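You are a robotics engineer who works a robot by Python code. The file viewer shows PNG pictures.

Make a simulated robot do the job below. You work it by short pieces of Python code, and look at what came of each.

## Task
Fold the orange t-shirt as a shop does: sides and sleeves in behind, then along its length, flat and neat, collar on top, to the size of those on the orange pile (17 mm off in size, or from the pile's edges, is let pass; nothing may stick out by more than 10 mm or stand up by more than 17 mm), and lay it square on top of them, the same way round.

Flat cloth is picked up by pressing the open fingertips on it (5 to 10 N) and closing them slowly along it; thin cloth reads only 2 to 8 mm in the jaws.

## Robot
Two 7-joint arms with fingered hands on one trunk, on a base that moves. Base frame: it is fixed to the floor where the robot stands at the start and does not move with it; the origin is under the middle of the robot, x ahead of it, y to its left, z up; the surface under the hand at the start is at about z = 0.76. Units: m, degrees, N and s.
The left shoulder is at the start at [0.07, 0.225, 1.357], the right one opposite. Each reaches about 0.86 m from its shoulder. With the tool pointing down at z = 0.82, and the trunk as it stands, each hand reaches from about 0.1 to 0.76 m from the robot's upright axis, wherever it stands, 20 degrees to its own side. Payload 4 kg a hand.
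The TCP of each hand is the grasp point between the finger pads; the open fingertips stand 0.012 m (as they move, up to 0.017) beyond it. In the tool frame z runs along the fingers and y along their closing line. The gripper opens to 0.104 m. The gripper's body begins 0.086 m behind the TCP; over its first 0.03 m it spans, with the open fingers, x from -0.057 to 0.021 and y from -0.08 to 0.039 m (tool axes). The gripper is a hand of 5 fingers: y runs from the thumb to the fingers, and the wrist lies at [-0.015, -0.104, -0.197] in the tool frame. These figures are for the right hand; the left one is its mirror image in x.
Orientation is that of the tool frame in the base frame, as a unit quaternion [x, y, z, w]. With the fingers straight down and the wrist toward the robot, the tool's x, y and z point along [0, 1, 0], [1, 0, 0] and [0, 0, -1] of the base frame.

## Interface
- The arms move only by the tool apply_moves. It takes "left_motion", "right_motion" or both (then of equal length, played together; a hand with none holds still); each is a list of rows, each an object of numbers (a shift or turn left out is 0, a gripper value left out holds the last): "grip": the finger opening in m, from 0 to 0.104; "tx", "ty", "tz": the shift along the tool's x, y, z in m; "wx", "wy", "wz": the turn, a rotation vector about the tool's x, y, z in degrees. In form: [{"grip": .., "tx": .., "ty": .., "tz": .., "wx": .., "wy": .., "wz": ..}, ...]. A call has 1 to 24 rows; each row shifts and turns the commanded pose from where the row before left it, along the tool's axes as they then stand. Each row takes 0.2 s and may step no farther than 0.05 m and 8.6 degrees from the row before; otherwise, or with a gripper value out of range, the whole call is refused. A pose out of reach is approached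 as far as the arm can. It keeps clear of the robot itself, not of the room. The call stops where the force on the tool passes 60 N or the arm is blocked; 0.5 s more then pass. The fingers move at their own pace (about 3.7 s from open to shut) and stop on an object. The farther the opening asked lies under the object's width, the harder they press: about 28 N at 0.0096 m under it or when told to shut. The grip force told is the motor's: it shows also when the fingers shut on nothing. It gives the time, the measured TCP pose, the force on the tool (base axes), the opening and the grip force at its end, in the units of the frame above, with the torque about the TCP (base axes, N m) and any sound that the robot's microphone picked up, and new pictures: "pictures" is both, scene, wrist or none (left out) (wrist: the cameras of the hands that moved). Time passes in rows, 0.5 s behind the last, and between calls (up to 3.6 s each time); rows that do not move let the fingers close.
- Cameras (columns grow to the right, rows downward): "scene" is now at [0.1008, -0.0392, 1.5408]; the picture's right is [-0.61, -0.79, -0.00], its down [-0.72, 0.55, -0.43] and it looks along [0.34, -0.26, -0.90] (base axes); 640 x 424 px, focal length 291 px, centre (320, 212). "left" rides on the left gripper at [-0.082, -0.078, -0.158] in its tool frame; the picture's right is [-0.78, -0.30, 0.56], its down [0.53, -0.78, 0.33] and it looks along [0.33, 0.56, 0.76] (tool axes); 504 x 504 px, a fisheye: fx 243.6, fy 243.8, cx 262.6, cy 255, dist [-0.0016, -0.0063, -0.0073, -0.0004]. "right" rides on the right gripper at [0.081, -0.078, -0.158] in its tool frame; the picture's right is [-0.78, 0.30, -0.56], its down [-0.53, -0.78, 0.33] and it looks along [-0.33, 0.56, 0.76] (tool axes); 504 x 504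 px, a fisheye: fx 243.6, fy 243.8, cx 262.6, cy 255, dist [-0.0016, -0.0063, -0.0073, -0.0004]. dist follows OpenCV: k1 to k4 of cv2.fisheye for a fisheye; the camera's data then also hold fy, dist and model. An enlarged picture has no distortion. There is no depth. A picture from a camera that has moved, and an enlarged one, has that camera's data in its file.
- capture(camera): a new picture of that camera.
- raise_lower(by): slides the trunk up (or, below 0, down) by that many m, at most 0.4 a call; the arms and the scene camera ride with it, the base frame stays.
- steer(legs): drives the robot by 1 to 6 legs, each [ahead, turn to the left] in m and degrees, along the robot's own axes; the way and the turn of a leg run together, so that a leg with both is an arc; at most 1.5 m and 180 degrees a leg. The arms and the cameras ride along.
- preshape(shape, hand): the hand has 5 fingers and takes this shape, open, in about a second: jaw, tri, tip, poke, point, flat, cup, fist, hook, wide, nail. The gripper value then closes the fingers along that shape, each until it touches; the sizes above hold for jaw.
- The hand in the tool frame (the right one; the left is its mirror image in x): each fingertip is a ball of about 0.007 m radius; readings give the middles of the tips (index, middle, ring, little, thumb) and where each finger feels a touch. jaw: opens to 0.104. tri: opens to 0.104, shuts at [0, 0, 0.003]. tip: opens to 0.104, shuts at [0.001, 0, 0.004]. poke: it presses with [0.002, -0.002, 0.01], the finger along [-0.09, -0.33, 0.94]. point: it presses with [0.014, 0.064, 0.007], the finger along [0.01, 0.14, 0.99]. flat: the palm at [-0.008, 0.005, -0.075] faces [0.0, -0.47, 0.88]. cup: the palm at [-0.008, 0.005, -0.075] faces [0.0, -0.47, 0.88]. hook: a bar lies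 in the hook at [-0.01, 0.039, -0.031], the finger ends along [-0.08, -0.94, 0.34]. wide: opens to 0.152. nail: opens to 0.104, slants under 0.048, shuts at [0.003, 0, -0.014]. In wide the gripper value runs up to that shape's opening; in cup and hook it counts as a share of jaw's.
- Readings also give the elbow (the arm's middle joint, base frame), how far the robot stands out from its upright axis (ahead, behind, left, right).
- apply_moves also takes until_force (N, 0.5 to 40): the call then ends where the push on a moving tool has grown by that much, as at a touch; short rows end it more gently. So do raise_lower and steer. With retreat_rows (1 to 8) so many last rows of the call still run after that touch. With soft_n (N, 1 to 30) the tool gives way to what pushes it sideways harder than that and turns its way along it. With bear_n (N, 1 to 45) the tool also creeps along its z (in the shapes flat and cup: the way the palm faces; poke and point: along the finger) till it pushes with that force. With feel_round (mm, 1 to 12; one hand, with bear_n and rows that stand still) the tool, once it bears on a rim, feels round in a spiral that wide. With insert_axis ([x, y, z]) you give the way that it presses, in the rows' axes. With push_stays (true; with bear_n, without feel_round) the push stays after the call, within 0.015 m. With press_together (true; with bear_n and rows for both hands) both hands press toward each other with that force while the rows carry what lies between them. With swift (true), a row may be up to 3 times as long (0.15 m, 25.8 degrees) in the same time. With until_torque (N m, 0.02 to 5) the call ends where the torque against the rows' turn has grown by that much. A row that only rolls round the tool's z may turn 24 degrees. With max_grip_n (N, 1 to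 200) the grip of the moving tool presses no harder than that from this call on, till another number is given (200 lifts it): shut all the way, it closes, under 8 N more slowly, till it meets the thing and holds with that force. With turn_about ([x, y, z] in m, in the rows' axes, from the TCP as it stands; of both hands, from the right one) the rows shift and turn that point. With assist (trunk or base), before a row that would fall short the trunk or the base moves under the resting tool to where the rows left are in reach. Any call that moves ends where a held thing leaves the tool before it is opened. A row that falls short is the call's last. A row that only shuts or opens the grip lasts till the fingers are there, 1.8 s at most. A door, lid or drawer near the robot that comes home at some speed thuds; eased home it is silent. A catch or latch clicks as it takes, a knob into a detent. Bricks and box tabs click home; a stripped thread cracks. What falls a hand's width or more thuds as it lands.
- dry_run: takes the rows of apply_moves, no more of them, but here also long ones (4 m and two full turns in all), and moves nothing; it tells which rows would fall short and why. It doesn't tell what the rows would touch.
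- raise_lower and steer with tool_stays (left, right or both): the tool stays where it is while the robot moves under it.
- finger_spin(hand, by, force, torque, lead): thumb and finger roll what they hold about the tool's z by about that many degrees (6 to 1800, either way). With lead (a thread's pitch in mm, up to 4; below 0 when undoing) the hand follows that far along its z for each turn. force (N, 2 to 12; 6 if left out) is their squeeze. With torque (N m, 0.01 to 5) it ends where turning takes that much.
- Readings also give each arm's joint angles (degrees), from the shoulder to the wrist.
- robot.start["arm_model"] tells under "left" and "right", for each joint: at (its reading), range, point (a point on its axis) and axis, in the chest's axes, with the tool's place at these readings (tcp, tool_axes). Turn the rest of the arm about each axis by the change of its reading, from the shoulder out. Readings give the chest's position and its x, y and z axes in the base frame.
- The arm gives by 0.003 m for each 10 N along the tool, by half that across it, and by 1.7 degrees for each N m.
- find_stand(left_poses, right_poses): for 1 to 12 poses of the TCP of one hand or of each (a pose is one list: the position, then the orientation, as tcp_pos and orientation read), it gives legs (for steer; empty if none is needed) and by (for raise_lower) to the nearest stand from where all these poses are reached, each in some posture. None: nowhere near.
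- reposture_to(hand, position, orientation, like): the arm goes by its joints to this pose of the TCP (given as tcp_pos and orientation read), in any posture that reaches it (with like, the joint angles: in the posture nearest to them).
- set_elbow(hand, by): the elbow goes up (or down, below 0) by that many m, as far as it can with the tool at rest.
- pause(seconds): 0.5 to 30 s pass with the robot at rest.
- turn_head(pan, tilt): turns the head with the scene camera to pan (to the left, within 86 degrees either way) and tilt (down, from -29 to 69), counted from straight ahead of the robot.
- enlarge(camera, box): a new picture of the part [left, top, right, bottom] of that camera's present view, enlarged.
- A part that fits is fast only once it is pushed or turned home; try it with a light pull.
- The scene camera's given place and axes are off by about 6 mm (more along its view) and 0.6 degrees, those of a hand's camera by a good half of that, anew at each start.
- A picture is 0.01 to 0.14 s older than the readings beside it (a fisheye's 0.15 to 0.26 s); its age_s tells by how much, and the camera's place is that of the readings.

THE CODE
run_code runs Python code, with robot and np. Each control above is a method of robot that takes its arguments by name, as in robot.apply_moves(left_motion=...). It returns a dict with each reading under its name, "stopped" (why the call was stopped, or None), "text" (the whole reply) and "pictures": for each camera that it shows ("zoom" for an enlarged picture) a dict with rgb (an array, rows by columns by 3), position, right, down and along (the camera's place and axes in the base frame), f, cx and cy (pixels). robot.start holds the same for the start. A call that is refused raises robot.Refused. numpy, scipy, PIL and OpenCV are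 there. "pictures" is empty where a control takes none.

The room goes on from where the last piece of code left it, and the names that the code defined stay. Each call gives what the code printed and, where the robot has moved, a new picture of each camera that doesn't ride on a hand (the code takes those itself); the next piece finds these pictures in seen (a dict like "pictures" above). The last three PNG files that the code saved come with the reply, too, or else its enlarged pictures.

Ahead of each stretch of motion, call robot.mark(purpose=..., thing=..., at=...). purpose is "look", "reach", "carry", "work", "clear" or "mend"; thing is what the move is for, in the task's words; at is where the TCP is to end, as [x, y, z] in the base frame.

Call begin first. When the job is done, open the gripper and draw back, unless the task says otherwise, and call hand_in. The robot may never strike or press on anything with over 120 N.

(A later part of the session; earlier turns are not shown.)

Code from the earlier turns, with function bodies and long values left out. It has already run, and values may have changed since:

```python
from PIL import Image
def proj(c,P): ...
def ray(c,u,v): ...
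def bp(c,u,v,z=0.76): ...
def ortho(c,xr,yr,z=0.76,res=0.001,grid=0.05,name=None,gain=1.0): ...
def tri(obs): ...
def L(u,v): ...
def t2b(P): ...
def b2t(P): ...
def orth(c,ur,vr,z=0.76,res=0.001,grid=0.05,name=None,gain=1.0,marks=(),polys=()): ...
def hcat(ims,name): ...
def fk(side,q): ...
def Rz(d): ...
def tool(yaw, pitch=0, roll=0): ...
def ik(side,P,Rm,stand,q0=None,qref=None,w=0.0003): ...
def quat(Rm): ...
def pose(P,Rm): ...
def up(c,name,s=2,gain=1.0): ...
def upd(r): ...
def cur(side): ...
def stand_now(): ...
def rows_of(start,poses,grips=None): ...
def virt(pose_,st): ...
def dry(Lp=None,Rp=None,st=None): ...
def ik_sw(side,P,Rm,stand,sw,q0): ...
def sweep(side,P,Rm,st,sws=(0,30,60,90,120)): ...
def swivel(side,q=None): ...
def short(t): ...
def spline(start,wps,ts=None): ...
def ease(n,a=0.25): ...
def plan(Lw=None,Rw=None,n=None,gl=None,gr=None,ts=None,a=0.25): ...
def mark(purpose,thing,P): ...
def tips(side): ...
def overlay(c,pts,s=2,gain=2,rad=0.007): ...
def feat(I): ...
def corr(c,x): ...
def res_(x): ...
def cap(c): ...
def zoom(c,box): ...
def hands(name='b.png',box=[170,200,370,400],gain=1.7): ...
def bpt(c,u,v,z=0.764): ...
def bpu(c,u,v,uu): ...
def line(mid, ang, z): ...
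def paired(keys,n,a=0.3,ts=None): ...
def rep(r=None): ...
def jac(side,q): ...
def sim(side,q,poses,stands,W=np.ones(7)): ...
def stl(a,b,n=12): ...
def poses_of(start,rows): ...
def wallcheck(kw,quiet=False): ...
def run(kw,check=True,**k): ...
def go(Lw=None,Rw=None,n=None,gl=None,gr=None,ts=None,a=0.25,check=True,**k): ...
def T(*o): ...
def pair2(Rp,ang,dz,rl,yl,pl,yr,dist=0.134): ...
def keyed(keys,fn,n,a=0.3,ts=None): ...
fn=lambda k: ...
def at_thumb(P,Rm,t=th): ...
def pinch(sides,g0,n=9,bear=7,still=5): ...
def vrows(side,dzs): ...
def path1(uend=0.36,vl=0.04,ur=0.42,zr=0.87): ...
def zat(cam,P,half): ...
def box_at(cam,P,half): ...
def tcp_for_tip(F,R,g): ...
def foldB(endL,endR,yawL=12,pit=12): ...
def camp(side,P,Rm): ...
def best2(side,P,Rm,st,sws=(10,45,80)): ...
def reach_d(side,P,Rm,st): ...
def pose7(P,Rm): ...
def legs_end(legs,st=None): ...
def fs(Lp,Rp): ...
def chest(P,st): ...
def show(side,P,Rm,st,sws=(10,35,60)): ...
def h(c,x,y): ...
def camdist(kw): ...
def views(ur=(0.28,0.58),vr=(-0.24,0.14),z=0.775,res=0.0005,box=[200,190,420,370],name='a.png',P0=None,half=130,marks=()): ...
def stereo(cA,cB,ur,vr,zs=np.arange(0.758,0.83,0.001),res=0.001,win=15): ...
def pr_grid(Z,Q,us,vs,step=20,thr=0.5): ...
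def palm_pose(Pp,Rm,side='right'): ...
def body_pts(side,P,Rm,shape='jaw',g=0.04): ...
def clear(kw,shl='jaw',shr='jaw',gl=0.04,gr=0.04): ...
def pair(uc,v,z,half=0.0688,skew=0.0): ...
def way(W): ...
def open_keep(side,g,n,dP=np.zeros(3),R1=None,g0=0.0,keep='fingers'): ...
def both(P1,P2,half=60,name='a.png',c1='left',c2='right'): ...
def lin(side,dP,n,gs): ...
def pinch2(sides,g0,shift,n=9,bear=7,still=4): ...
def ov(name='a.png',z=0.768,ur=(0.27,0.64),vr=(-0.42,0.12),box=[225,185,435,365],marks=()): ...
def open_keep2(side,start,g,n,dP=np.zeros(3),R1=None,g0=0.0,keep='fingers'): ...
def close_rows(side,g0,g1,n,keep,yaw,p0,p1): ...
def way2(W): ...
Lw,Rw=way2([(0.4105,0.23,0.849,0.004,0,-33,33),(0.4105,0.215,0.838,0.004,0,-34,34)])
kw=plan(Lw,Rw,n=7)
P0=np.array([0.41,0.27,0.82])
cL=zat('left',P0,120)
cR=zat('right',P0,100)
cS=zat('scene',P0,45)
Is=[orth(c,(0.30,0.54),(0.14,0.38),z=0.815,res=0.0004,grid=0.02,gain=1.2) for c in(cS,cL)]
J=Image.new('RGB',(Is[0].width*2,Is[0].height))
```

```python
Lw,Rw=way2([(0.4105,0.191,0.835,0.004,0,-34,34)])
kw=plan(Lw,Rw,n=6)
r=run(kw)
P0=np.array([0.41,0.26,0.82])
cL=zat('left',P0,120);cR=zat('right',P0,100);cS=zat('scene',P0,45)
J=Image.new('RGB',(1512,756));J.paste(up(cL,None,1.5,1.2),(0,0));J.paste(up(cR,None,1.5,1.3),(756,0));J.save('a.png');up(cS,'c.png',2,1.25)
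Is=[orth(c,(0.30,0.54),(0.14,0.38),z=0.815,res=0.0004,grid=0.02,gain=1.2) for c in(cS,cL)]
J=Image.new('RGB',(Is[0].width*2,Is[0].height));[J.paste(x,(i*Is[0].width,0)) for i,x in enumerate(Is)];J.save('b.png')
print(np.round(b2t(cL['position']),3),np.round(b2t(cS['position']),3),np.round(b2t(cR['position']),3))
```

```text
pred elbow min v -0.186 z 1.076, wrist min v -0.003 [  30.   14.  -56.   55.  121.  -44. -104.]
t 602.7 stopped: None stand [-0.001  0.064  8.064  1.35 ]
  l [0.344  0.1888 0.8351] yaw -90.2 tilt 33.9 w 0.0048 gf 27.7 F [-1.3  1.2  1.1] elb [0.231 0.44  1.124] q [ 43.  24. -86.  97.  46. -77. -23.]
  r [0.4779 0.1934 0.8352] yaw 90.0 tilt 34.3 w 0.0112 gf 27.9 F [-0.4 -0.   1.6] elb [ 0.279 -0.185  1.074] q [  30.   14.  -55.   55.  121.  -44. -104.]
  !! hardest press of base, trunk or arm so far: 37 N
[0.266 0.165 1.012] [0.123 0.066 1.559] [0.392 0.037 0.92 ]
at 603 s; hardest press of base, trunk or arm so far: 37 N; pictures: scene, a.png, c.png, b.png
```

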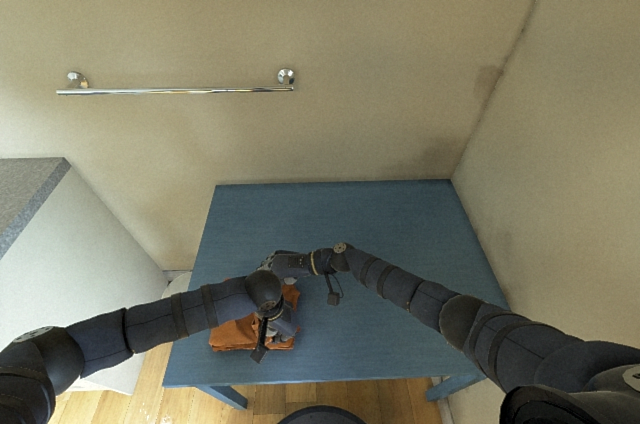

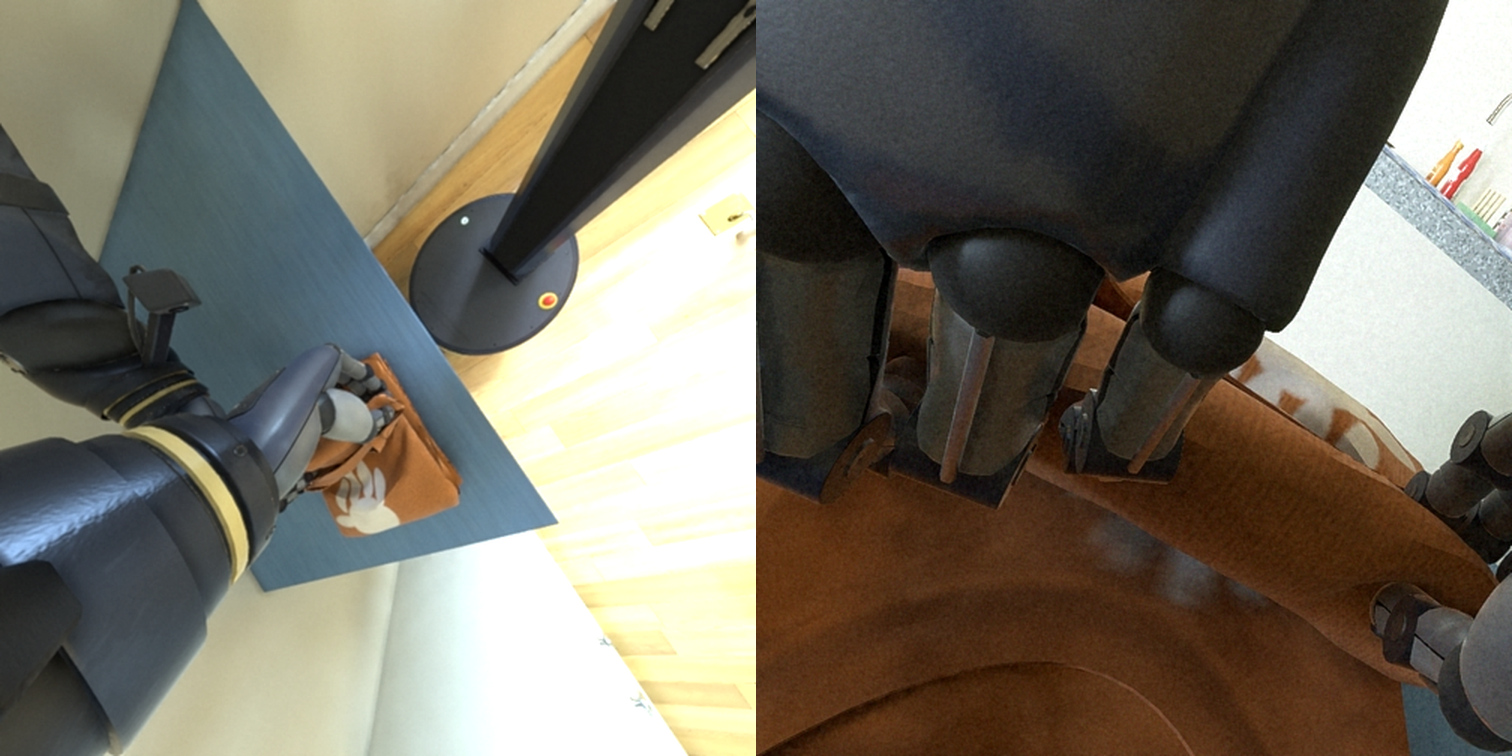

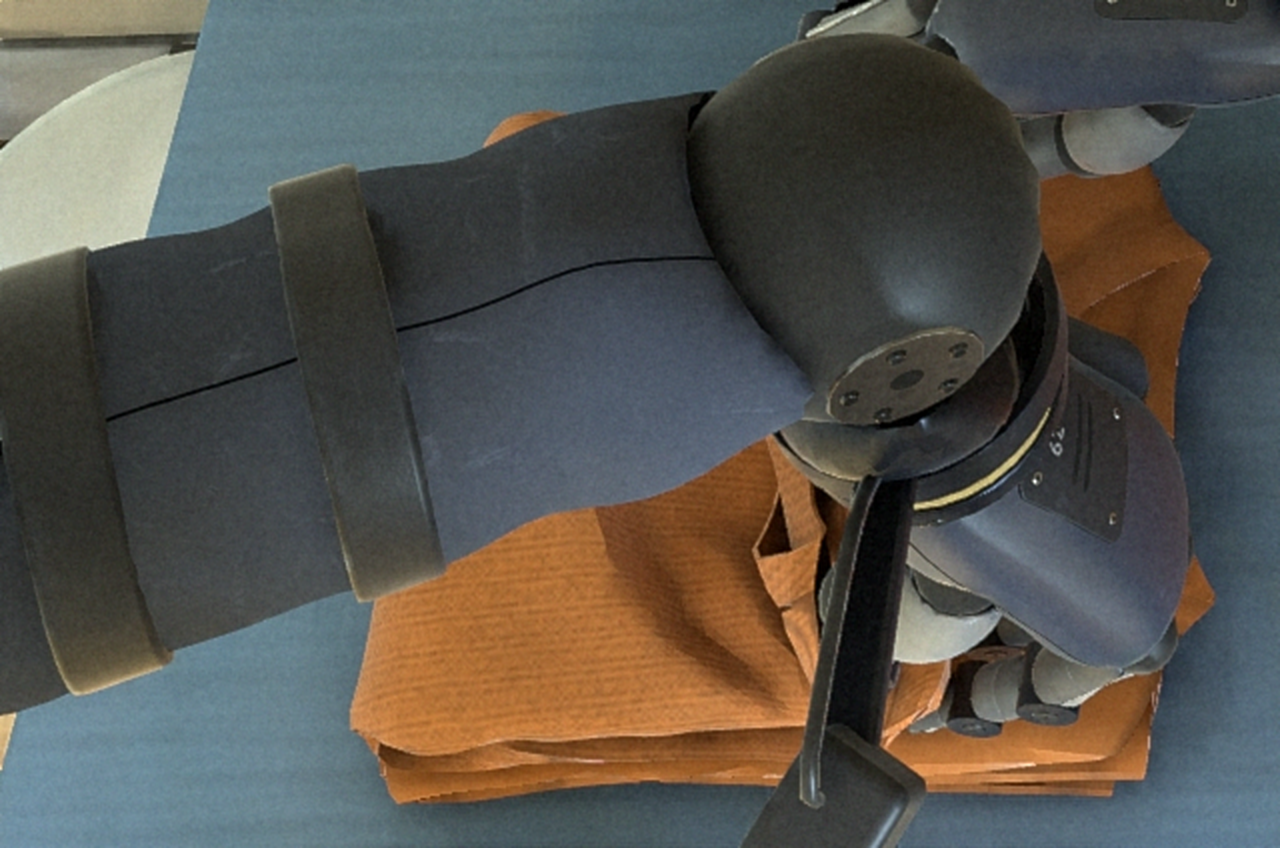

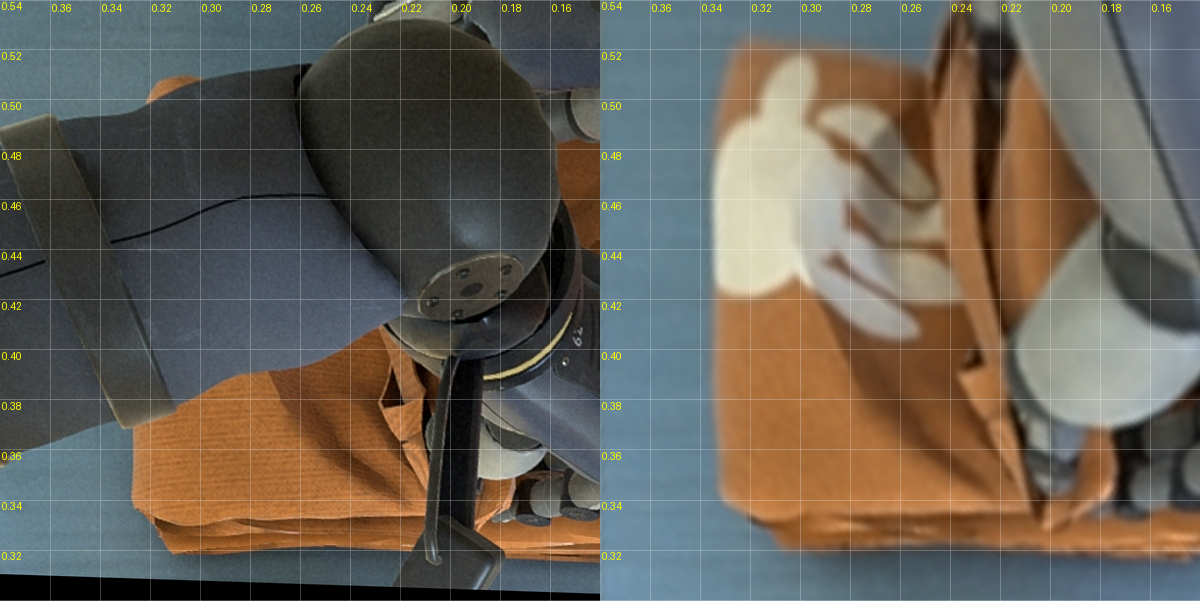

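```python
mark('clear','folded orange t-shirt',[0.478,0.10,0.86])
Lw,Rw=way2([(0.4108,0.186,0.845,0.004,0,-22,22)])
kw=plan(Lw,Rw,n=11,a=0.15)
for s,g0 in(('left',0.006),('right',0.011)):
    for i,w in enumerate(kw[s+'_motion']):w['grip']=float(min(0.064,g0+(i+1)*0.006))
print(clear(kw,gl=0.064,gr=0.064))
r=run(kw)
for s in('left','right'):print(s,np.round(tips(s),3).tolist())
P0=np.array([0.41,0.20,0.82])
cL=zat('left',P0,110);cR=zat('right',P0,110);cS=zat('scene',P0,45)
J=Image.new('RGB',(1512,756));J.paste(up(cL,None,1.5,1.2),(0,0));J.paste(up(cR,None,1.5,1.4),(756,0));J.save('a.png');up(cS,'c.png',2,1.25)
```

```text
[0.046 0.046 0.046 0.047 0.047 0.047 0.047 0.047 0.047 0.047 0.047]
  pred elbow min v -0.208 z 1.075, wrist min v -0.003 [ 38.  19. -70.  66. 107. -35. -78.]
t 605.1 stopped: None stand [-0.001  0.064  8.064  1.351]
  l [0.3438 0.1838 0.8445] yaw -89.7 tilt 22.4 w 0.063 gf 0.1 F [-0.3  2.   0.5] elb [0.21  0.471 1.129] q [ 41.  30. -82. 101.  52. -68. -28.]
  r [0.4777 0.188  0.8455] yaw 89.8 tilt 22.1 w 0.0644 gf 0.0 F [ 0.9 -0.2 -0.7] elb [ 0.314 -0.21   1.106] q [ 39.  19. -71.  66. 109. -34. -79.]
  !! hardest press of base, trunk or arm so far: 37 N
left [[0.338, 0.149, 0.827], [0.355, 0.149, 0.826], [0.372, 0.146, 0.828], [0.387, 0.14, 0.839], [0.344, 0.222, 0.857]]
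right [[0.472, 0.226, 0.857], [0.489, 0.225, 0.857], [0.504, 0.224, 0.859], [0.52, 0.221, 0.871], [0.478, 0.152, 0.828]]
at 605 s; hardest press of base, trunk or arm so far: 37 N; pictures: scene, a.png, c.png
```

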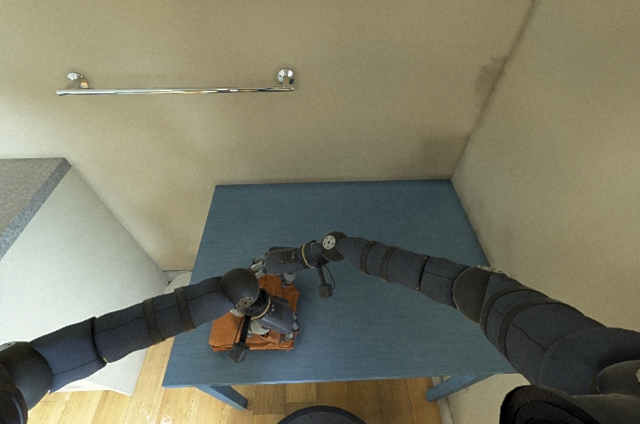

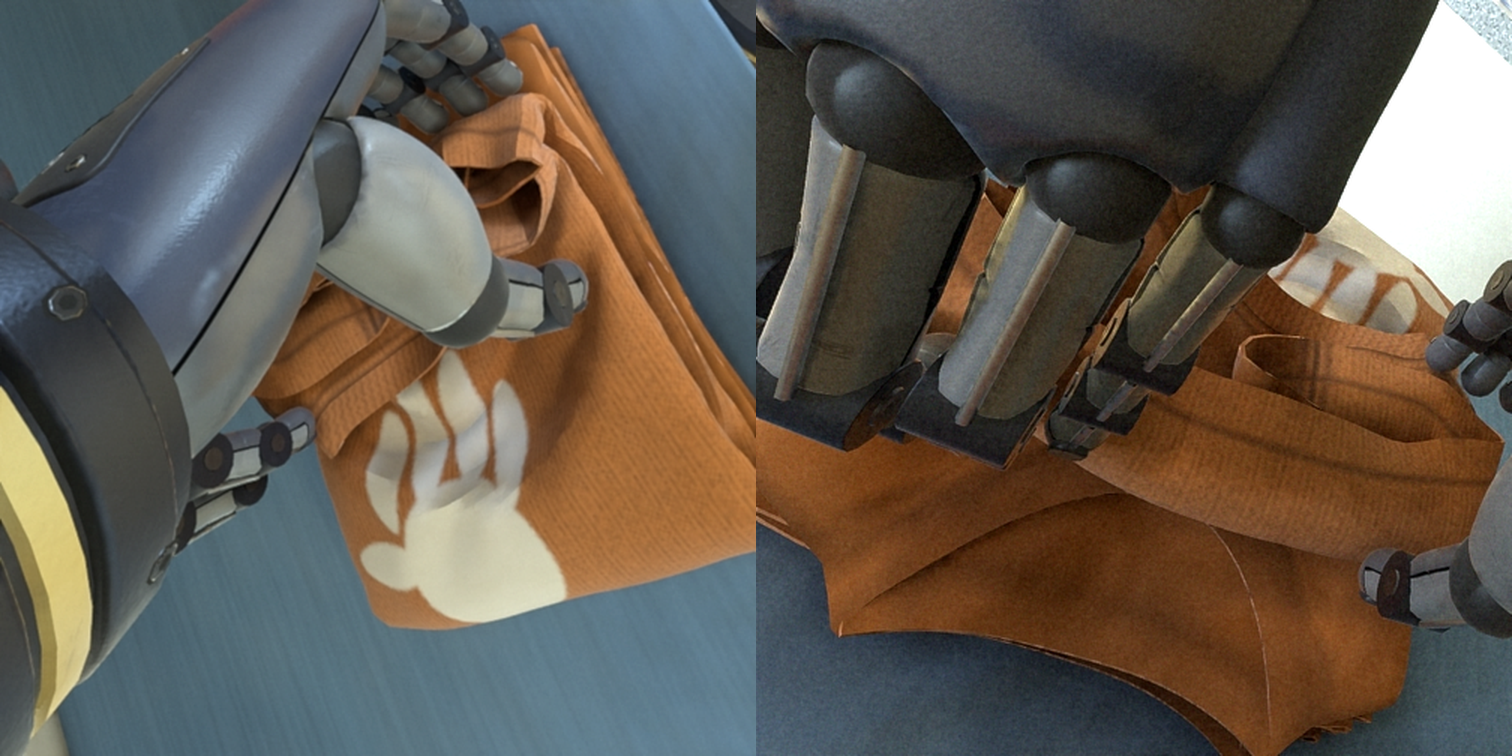

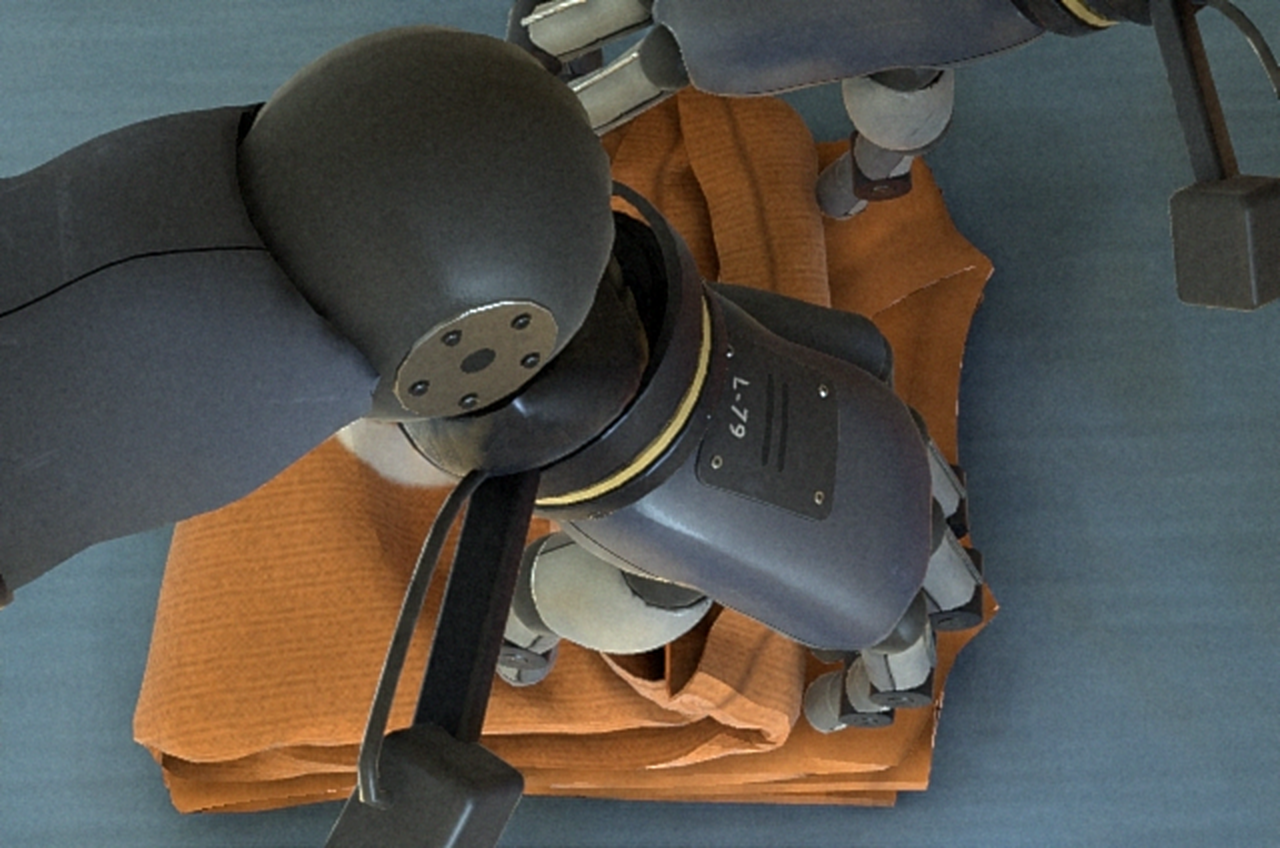

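```python
print('near shoulder edge',T(h(cS,603,654),(cL,530/1.5,247/1.5)))
print('near hem corner',T(h(cS,668,703),(cL,545/1.5,165/1.5)))
print('near apex',T(h(cS,790,740),(cL,545/1.5,100/1.5)))
print('fold end corner',T(h(cS,135,735),(cL,755/1.5,548/1.5)))
print('far collar tip',T((cL,330/1.5,457/1.5),(cR,(1450-756)/1.5,318/1.5)))
print('far flap corner',T((cL,378/1.5,335/1.5),(cR,(1245-756)/1.5,345/1.5)))
cL2=zat('left',np.array([0.44,0.22,0.825]),55);cR2=zat('right',np.array([0.46,0.21,0.825]),50)
up(cL2,'a.png',2,1.25);up(cR2,'b.png',2,1.5)
Is=[orth(c,(0.30,0.54),(0.10,0.36),z=0.825,res=0.0004,grid=0.02,gain=1.2) for c in(cS,cL)]
J=Image.new('RGB',(Is[0].width*2,Is[0].height));[J.paste(x,(i*Is[0].width,0)) for i,x in enumerate(Is)];J.save('c.png')
```

```text
near shoulder edge (array([0.3431, 0.204 , 0.8582]), np.float64(0.024), [[-7.8, -5.7], [1.2, -10.4]])
near hem corner (array([0.3358, 0.1871, 0.8358]), np.float64(0.012), [[-0.8, -2.1], [1.3, -1.6]])
near apex (array([0.3385, 0.1614, 0.7901]), np.float64(0.059), [[-0.2, -1.6], [1.0, -0.7]])
fold end corner (array([0.3344, 0.3177, 0.8371]), np.float64(0.134), [[2.9, -7.0], [7.8, -0.3]])
far collar tip (array([0.4679, 0.2429, 0.8561]), np.float64(0.138), [[-6.8, 6.5], [-7.3, 1.7]])
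far flap corner (array([0.4176, 0.2055, 0.8392]), np.float64(0.077), [[13.0, -20.1], [25.1, -8.0]])
at 605 s; hardest press of base, trunk or arm so far: 37 N; pictures: a.png, b.png, c.png
```

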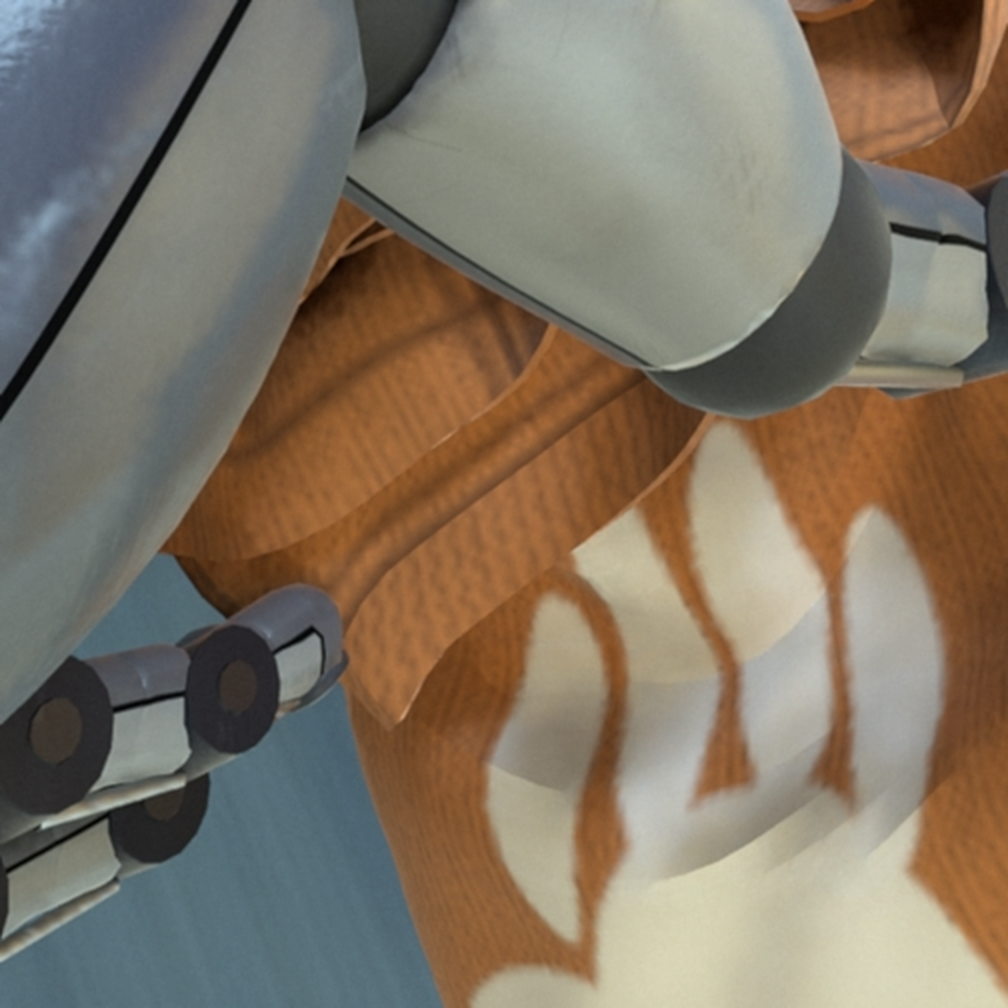

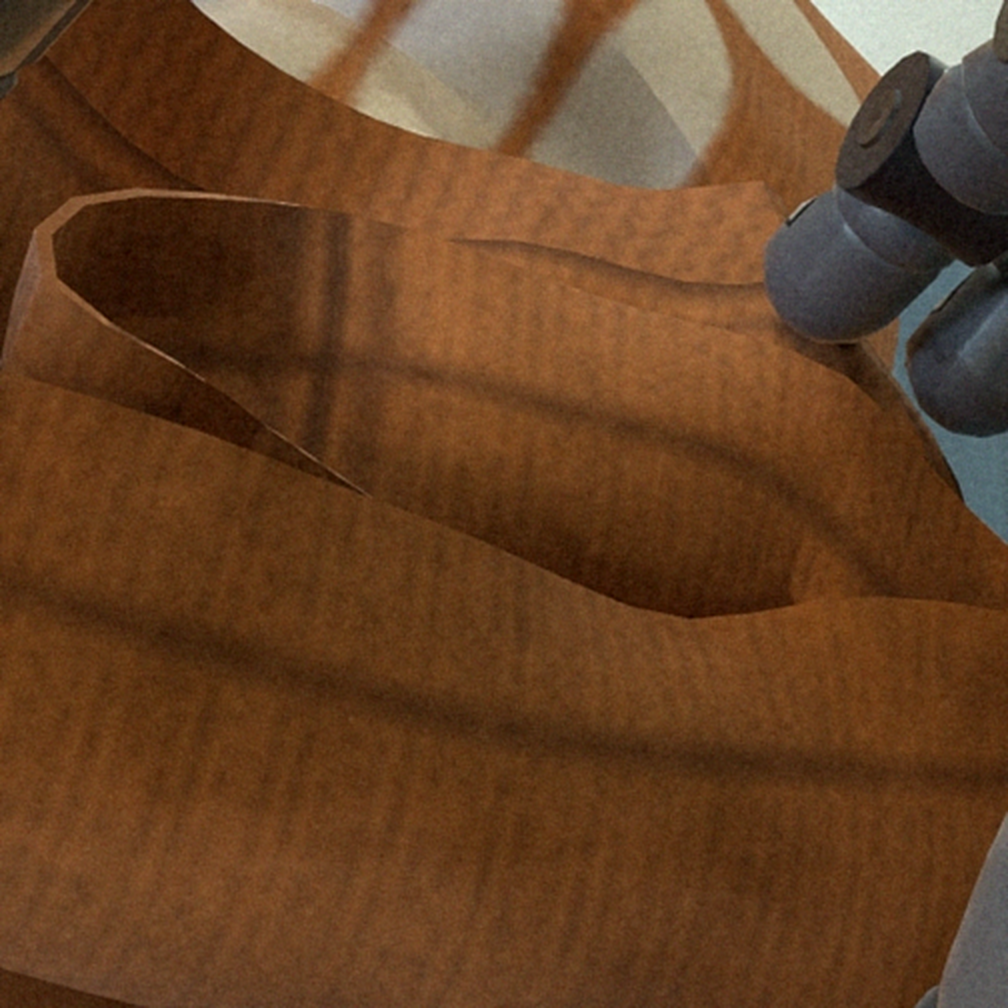

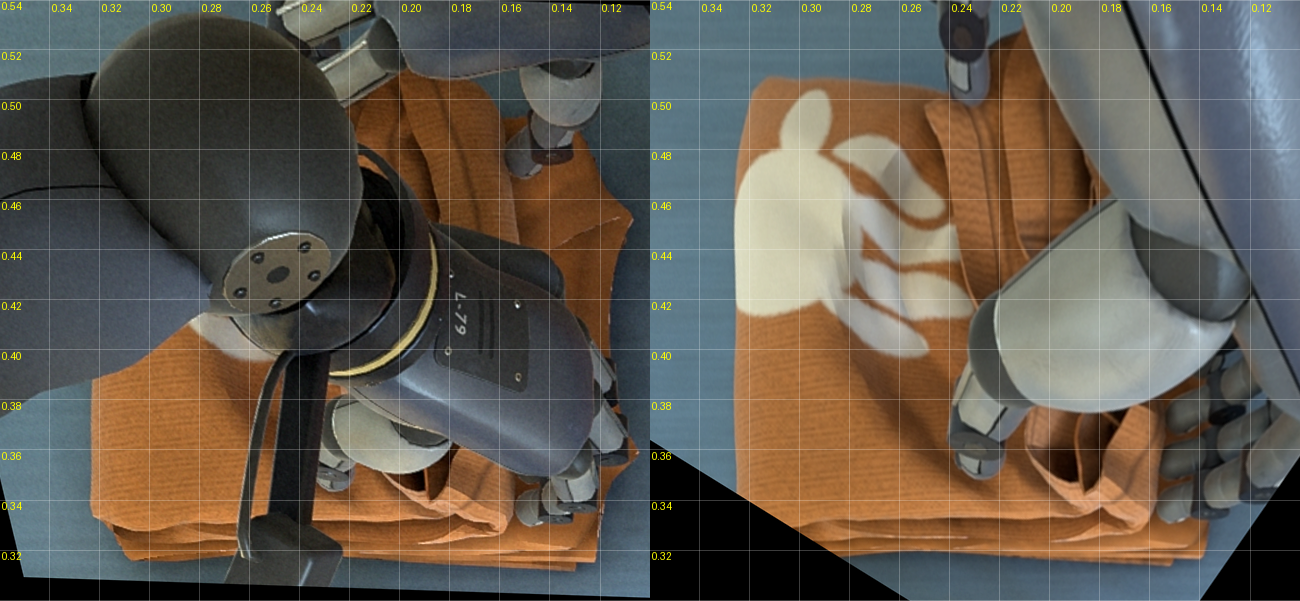

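```python
def tip_pose(side,Pt,Rm,g):
    off=np.array([0,-(g/2+0.007),0.003]) if side=='left' else np.array([0,g/2+0.007,0.004])
    return (np.array(Pt,float)-Rm@off,Rm)
mark('work','folded orange t-shirt, collar end',[0.478,0.06,0.84])
gL=gR=0.098
Lw=[tip_pose('left',[0.349,0.252,0.862],tool(-90,-4),gL),tip_pose('left',[0.351,0.252,0.832],tool(-90,8),gL),tip_pose('left',[0.352,0.24,0.820],tool(-90,11),gL),tip_pose('left',[0.352,0.195,0.821],tool(-90,11),gL)]
Rw=[tip_pose('right',[0.479,0.268,0.868],tool(90,4),gR),tip_pose('right',[0.48,0.278,0.838],tool(90,-9),gR),tip_pose('right',[0.48,0.268,0.823],tool(90,-12),gR),tip_pose('right',[0.48,0.212,0.822],tool(90,-12),gR)]
kw=plan(Lw,Rw,n=20,gl=gL,gr=gR,ts=[0,0.33,0.57,0.72,1],a=0.15)
print(clear(kw,gl=gL,gr=gR))
for s,sg in(('left',1),('right',-1)):
    print(s,np.round([(P+Rm@np.array([0,sg*0.056,0.004]))[1:] for P,Rm in poses_of(cur(s),kw[s+'_motion'])][::2],3).tolist())
print(robot.dry_run(**kw)['text'][:100]);wallcheck(kw)
```

```text
[0.047 0.046 0.046 0.046 0.045 0.045 0.044 0.043 0.043 0.043 0.044 0.043 0.042 0.041 0.041 0.041 0.042 0.042 0.043 0.043]
left [[0.134, 0.821], [0.136, 0.833], [0.139, 0.845], [0.14, 0.853], [0.141, 0.853], [0.141, 0.847], [0.134, 0.841], [0.121, 0.84], [0.103, 0.841], [0.087, 0.841]]
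right [[0.138, 0.823], [0.143, 0.836], [0.15, 0.851], [0.156, 0.86], [0.163, 0.861], [0.167, 0.856], [0.162, 0.848], [0.149, 0.846], [0.126, 0.845], [0.105, 0.845]]
every row is in reach
left fingertips at the last pose, as now bent (base frame): [[0.36, -0.022, 0.
  pred elbow min v -0.209 z 1.108, wrist min v 0.020 [ 60.  13. -99.  68.  78. -43. -26.]
at 605 s; hardest press of base, trunk or arm so far: 37 N; pictures: scene
```

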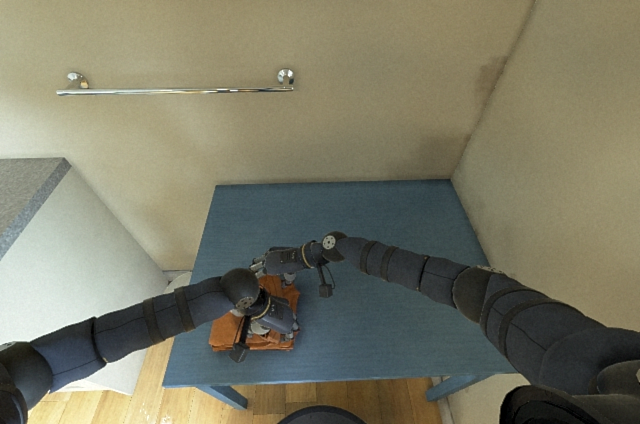

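```python
r=run(kw)
for s in('left','right'):print(s,np.round(tips(s),3).tolist())
def look3(P0,hl=110,hr=110,hs=45):
    global cL,cR,cS
    cL=zat('left',P0,hl);cR=zat('right',P0,hr);cS=zat('scene',P0,hs)
    J=Image.new('RGB',(1512,756));J.paste(up(cL,None,1.5,1.2),(0,0));J.paste(up(cR,None,1.5,1.4),(756,0));J.save('a.png');up(cS,'c.png',2,1.25)
look3(np.array([0.41,0.20,0.82]))
```

```text
pred elbow min v -0.209 z 1.108, wrist min v 0.020 [ 60.  13. -99.  68.  78. -43. -26.]
t 609.4 stopped: None stand [-0.001  0.064  8.064  1.35 ]
  l [0.3522 0.1403 0.8347] yaw -89.9 tilt 11.1 w 0.0955 gf 0.0 F [-0.5  2.6  1.9] elb [0.163 0.491 1.113] q [ 31.  35. -73.  92.  88. -43. -68.]
  r [0.4801 0.1573 0.8374] yaw 90.2 tilt 11.8 w 0.0941 gf 0.2 F [-0.1  0.9  0.4] elb [ 0.386 -0.163  1.184] q [ 60.  13. -99.  68.  79. -43. -27.]
  !! hardest press of base, trunk or arm so far: 37 N
left [[0.347, 0.085, 0.842], [0.363, 0.085, 0.842], [0.381, 0.085, 0.847], [0.395, 0.092, 0.862], [0.353, 0.196, 0.822]]
right [[0.475, 0.212, 0.822], [0.491, 0.212, 0.822], [0.507, 0.212, 0.824], [0.524, 0.215, 0.844], [0.48, 0.102, 0.846]]
at 610 s; hardest press of base, trunk or arm so far: 37 N; pictures: scene, a.png, c.png
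```

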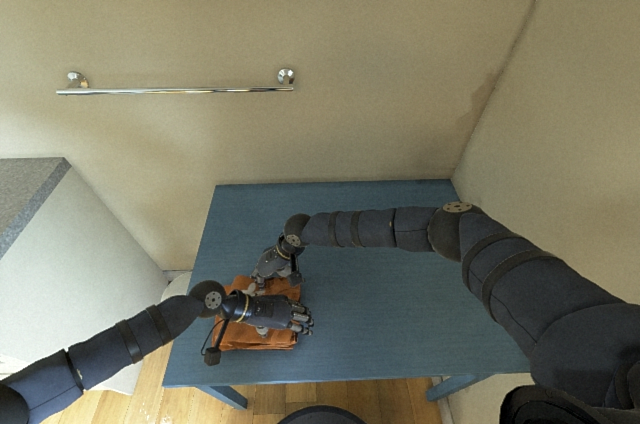

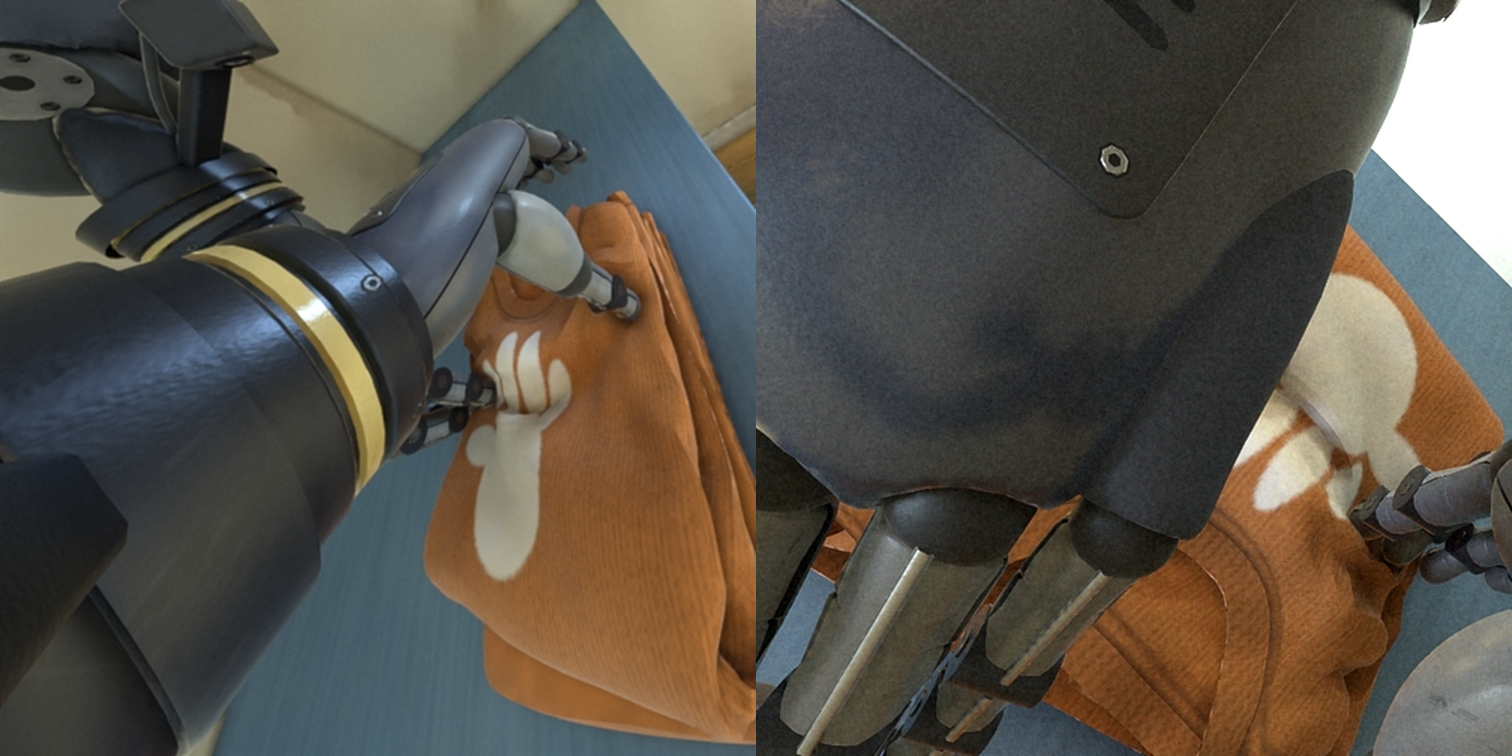

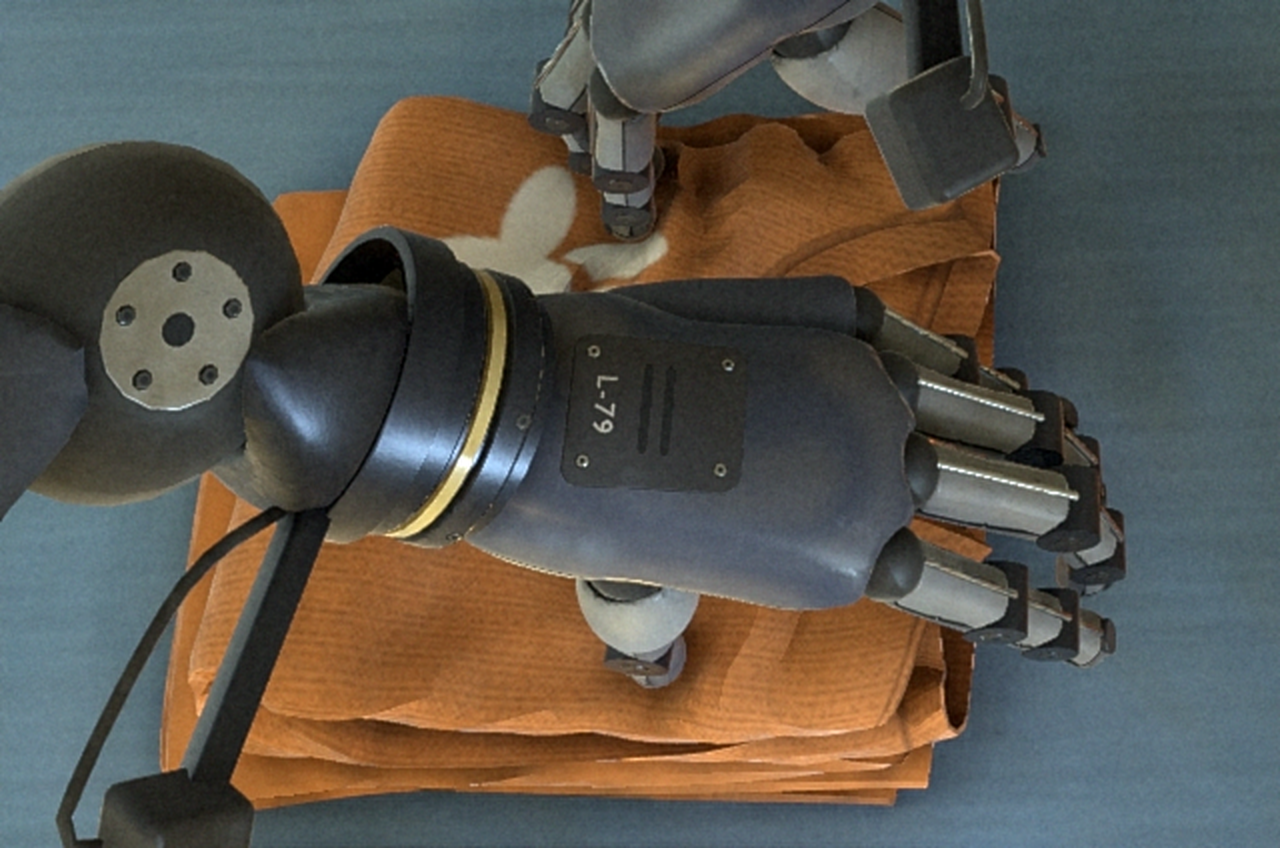

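```python
Is=[orth(c,(0.30,0.54),(0.08,0.36),z=0.82,res=0.0004,grid=0.02,gain=g) for c,g in((cS,1.2),(cL,1.2))]
J=Image.new('RGB',(Is[0].width*2,Is[0].height));[J.paste(x,(i*Is[0].width,0)) for i,x in enumerate(Is)];J.save('a.png')
print('far fold corner',T(h(cS,392,108),(cL,425/1.5,565/1.5)))
print('thumb of print',T(h(cS,560,170),(cL,468/1.5,440/1.5)))
up(cap('right'),'b.png',2,1.4);up(zat('left',np.array([0.40,0.27,0.82]),130),'c.png',2,1.2)
```

```text
far fold corner (array([0.5027, 0.281 , 0.8339]), np.float64(0.206), [[0.1, -0.0], [-0.1, 0.3]])
thumb of print (array([0.4875, 0.2342, 0.8236]), np.float64(0.165), [[-2.6, -1.2], [0.9, -2.1]])
at 610 s; hardest press of base, trunk or arm so far: 37 N; pictures: a.png, b.png, c.png
```

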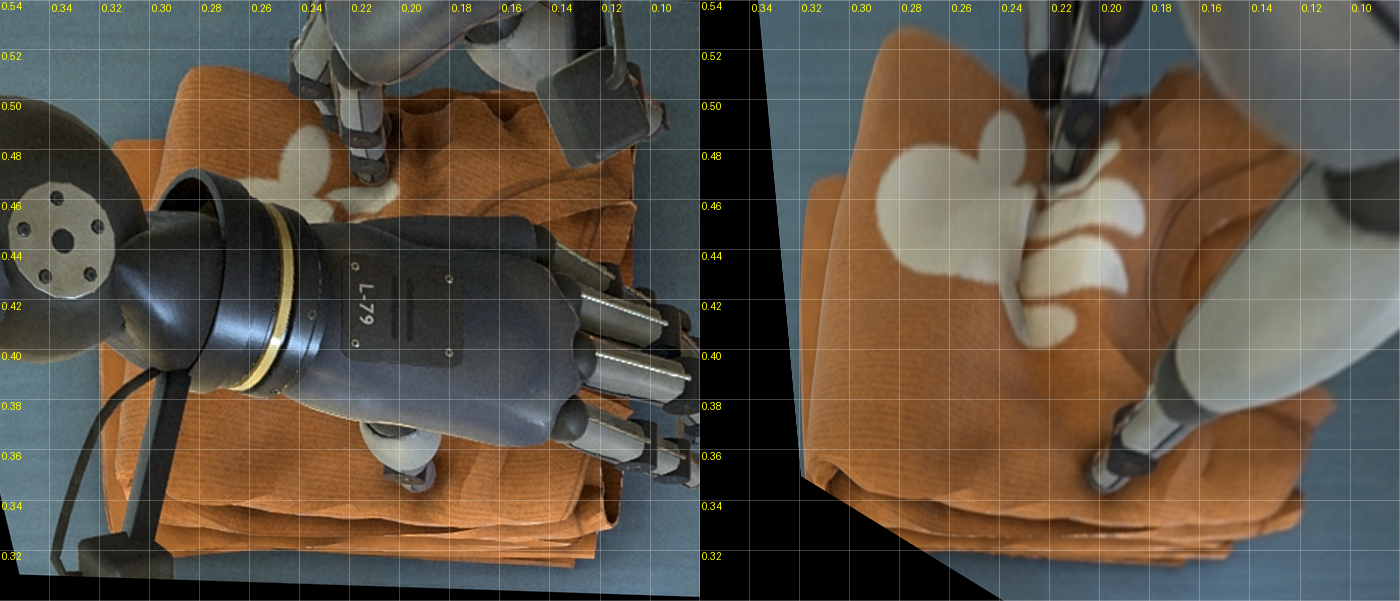

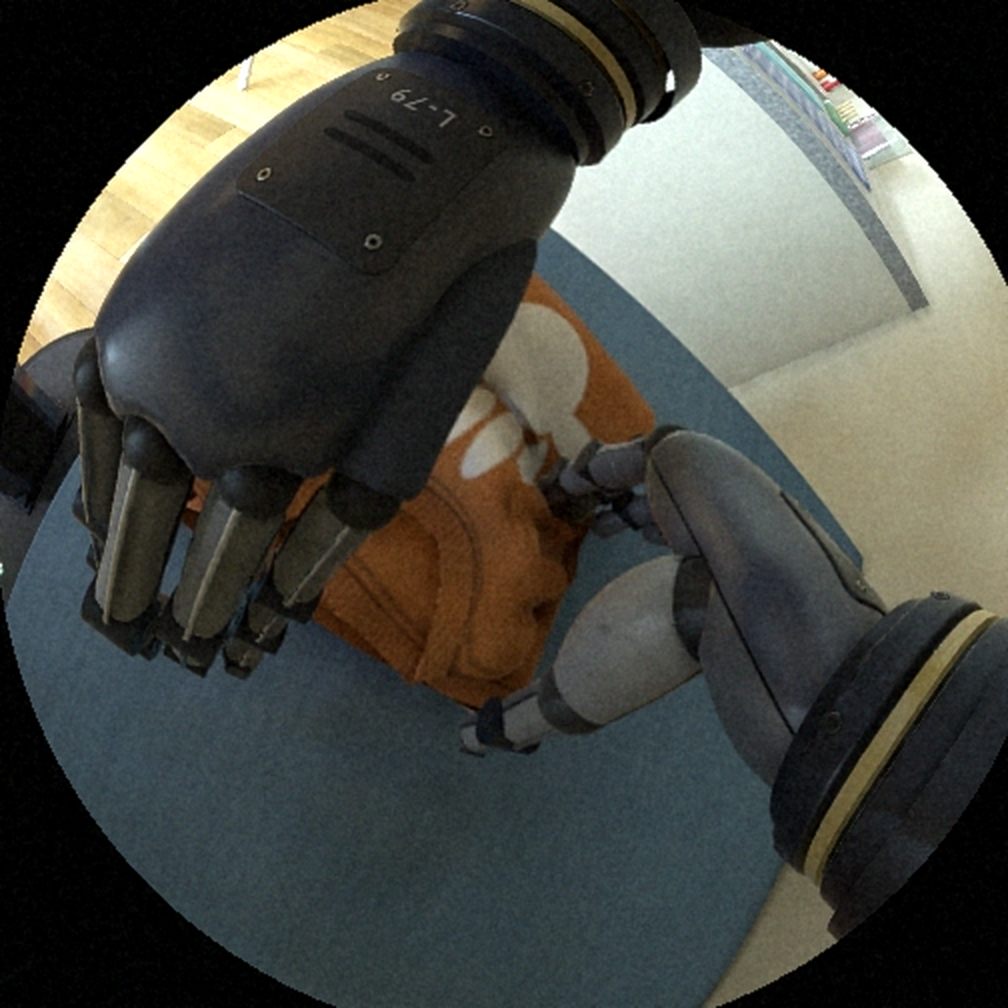

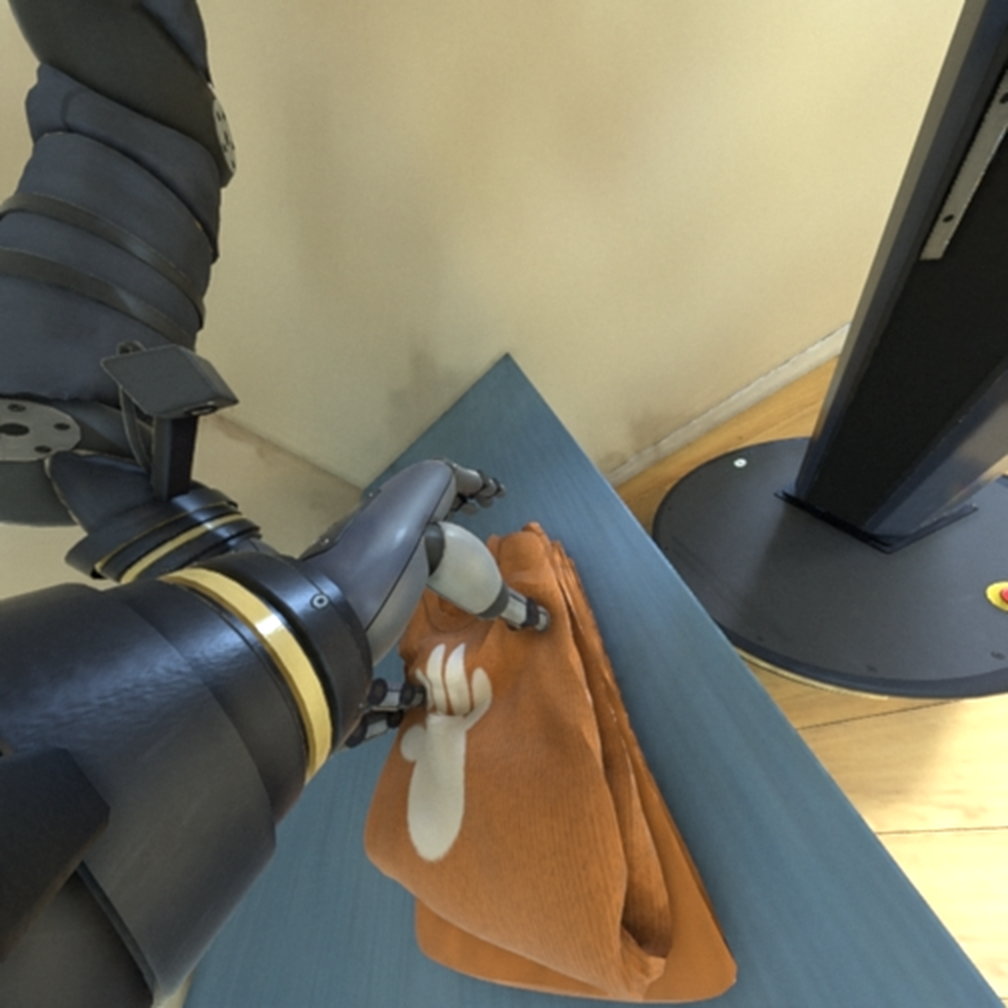

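```python
mark('mend','folded orange t-shirt, top layer drawn too far',[0.48,0.192,0.837])
gL=gR=0.096
Lw=[tip_pose('left',[0.353,0.198,0.848],tool(-90,12),gL),tip_pose('left',[0.355,0.245,0.858],tool(-90,14),gL),tip_pose('left',[0.356,0.262,0.845],tool(-90,15),gL)]
PR,RR=cur('right')
Rw=[(PR+np.array([-0.001,0.008,0]),RR),(PR+np.array([-0.002,0.024,0]),RR),(PR+np.array([-0.003,0.035,0]),RR)]
kw=plan(Lw,Rw,n=10,ts=[0,0.3,0.7,1]);print(clear(kw,gl=gL,gr=gR))
r=run(kw)
for s in('left','right'):print(s,np.round(tips(s),3).tolist())
look3(np.array([0.41,0.21,0.82]))
Is=[orth(c,(0.30,0.54),(0.08,0.36),z=0.82,res=0.0004,grid=0.02,gain=g) for c,g in((cS,1.2),(cap('right'),1.5))]
J=Image.new('RGB',(Is[0].width*2,Is[0].height));[J.paste(x,(i*Is[0].width,0)) for i,x in enumerate(Is)];J.save('b.png')
```

```text
[0.041 0.032 0.022 0.017 0.02  0.028 0.034 0.04  0.043 0.045]
  pred elbow min v -0.163 z 1.181, wrist min v 0.096 [ 60.   7. -98.  63.  79. -43. -26.]
t 612.6 stopped: None stand [-0.001  0.064  8.064  1.351]
  l [0.3559 0.21   0.8626] yaw -90.2 tilt 15.2 w 0.0955 gf 0.1 F [-0.1  1.7  0.2] elb [0.135 0.531 1.139] q [ 30.  44. -66.  93. 103. -48. -82.]
  r [0.4769 0.1921 0.8372] yaw 90.2 tilt 11.9 w 0.0944 gf 0.0 F [ 0.3 -3.3  0.1] elb [ 0.383 -0.13   1.181] q [ 59.   7. -98.  63.  78. -44. -26.]
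  !! hardest press of base, trunk or arm so far: 37 N
left [[0.35, 0.155, 0.873], [0.366, 0.155, 0.874], [0.384, 0.156, 0.878], [0.399, 0.163, 0.893], [0.357, 0.265, 0.846]]
right [[0.47, 0.245, 0.822], [0.488, 0.245, 0.822], [0.503, 0.247, 0.824], [0.52, 0.25, 0.844], [0.477, 0.137, 0.846]]
at 613 s; hardest press of base, trunk or arm so far: 37 N; pictures: scene, a.png, c.png, b.png
```

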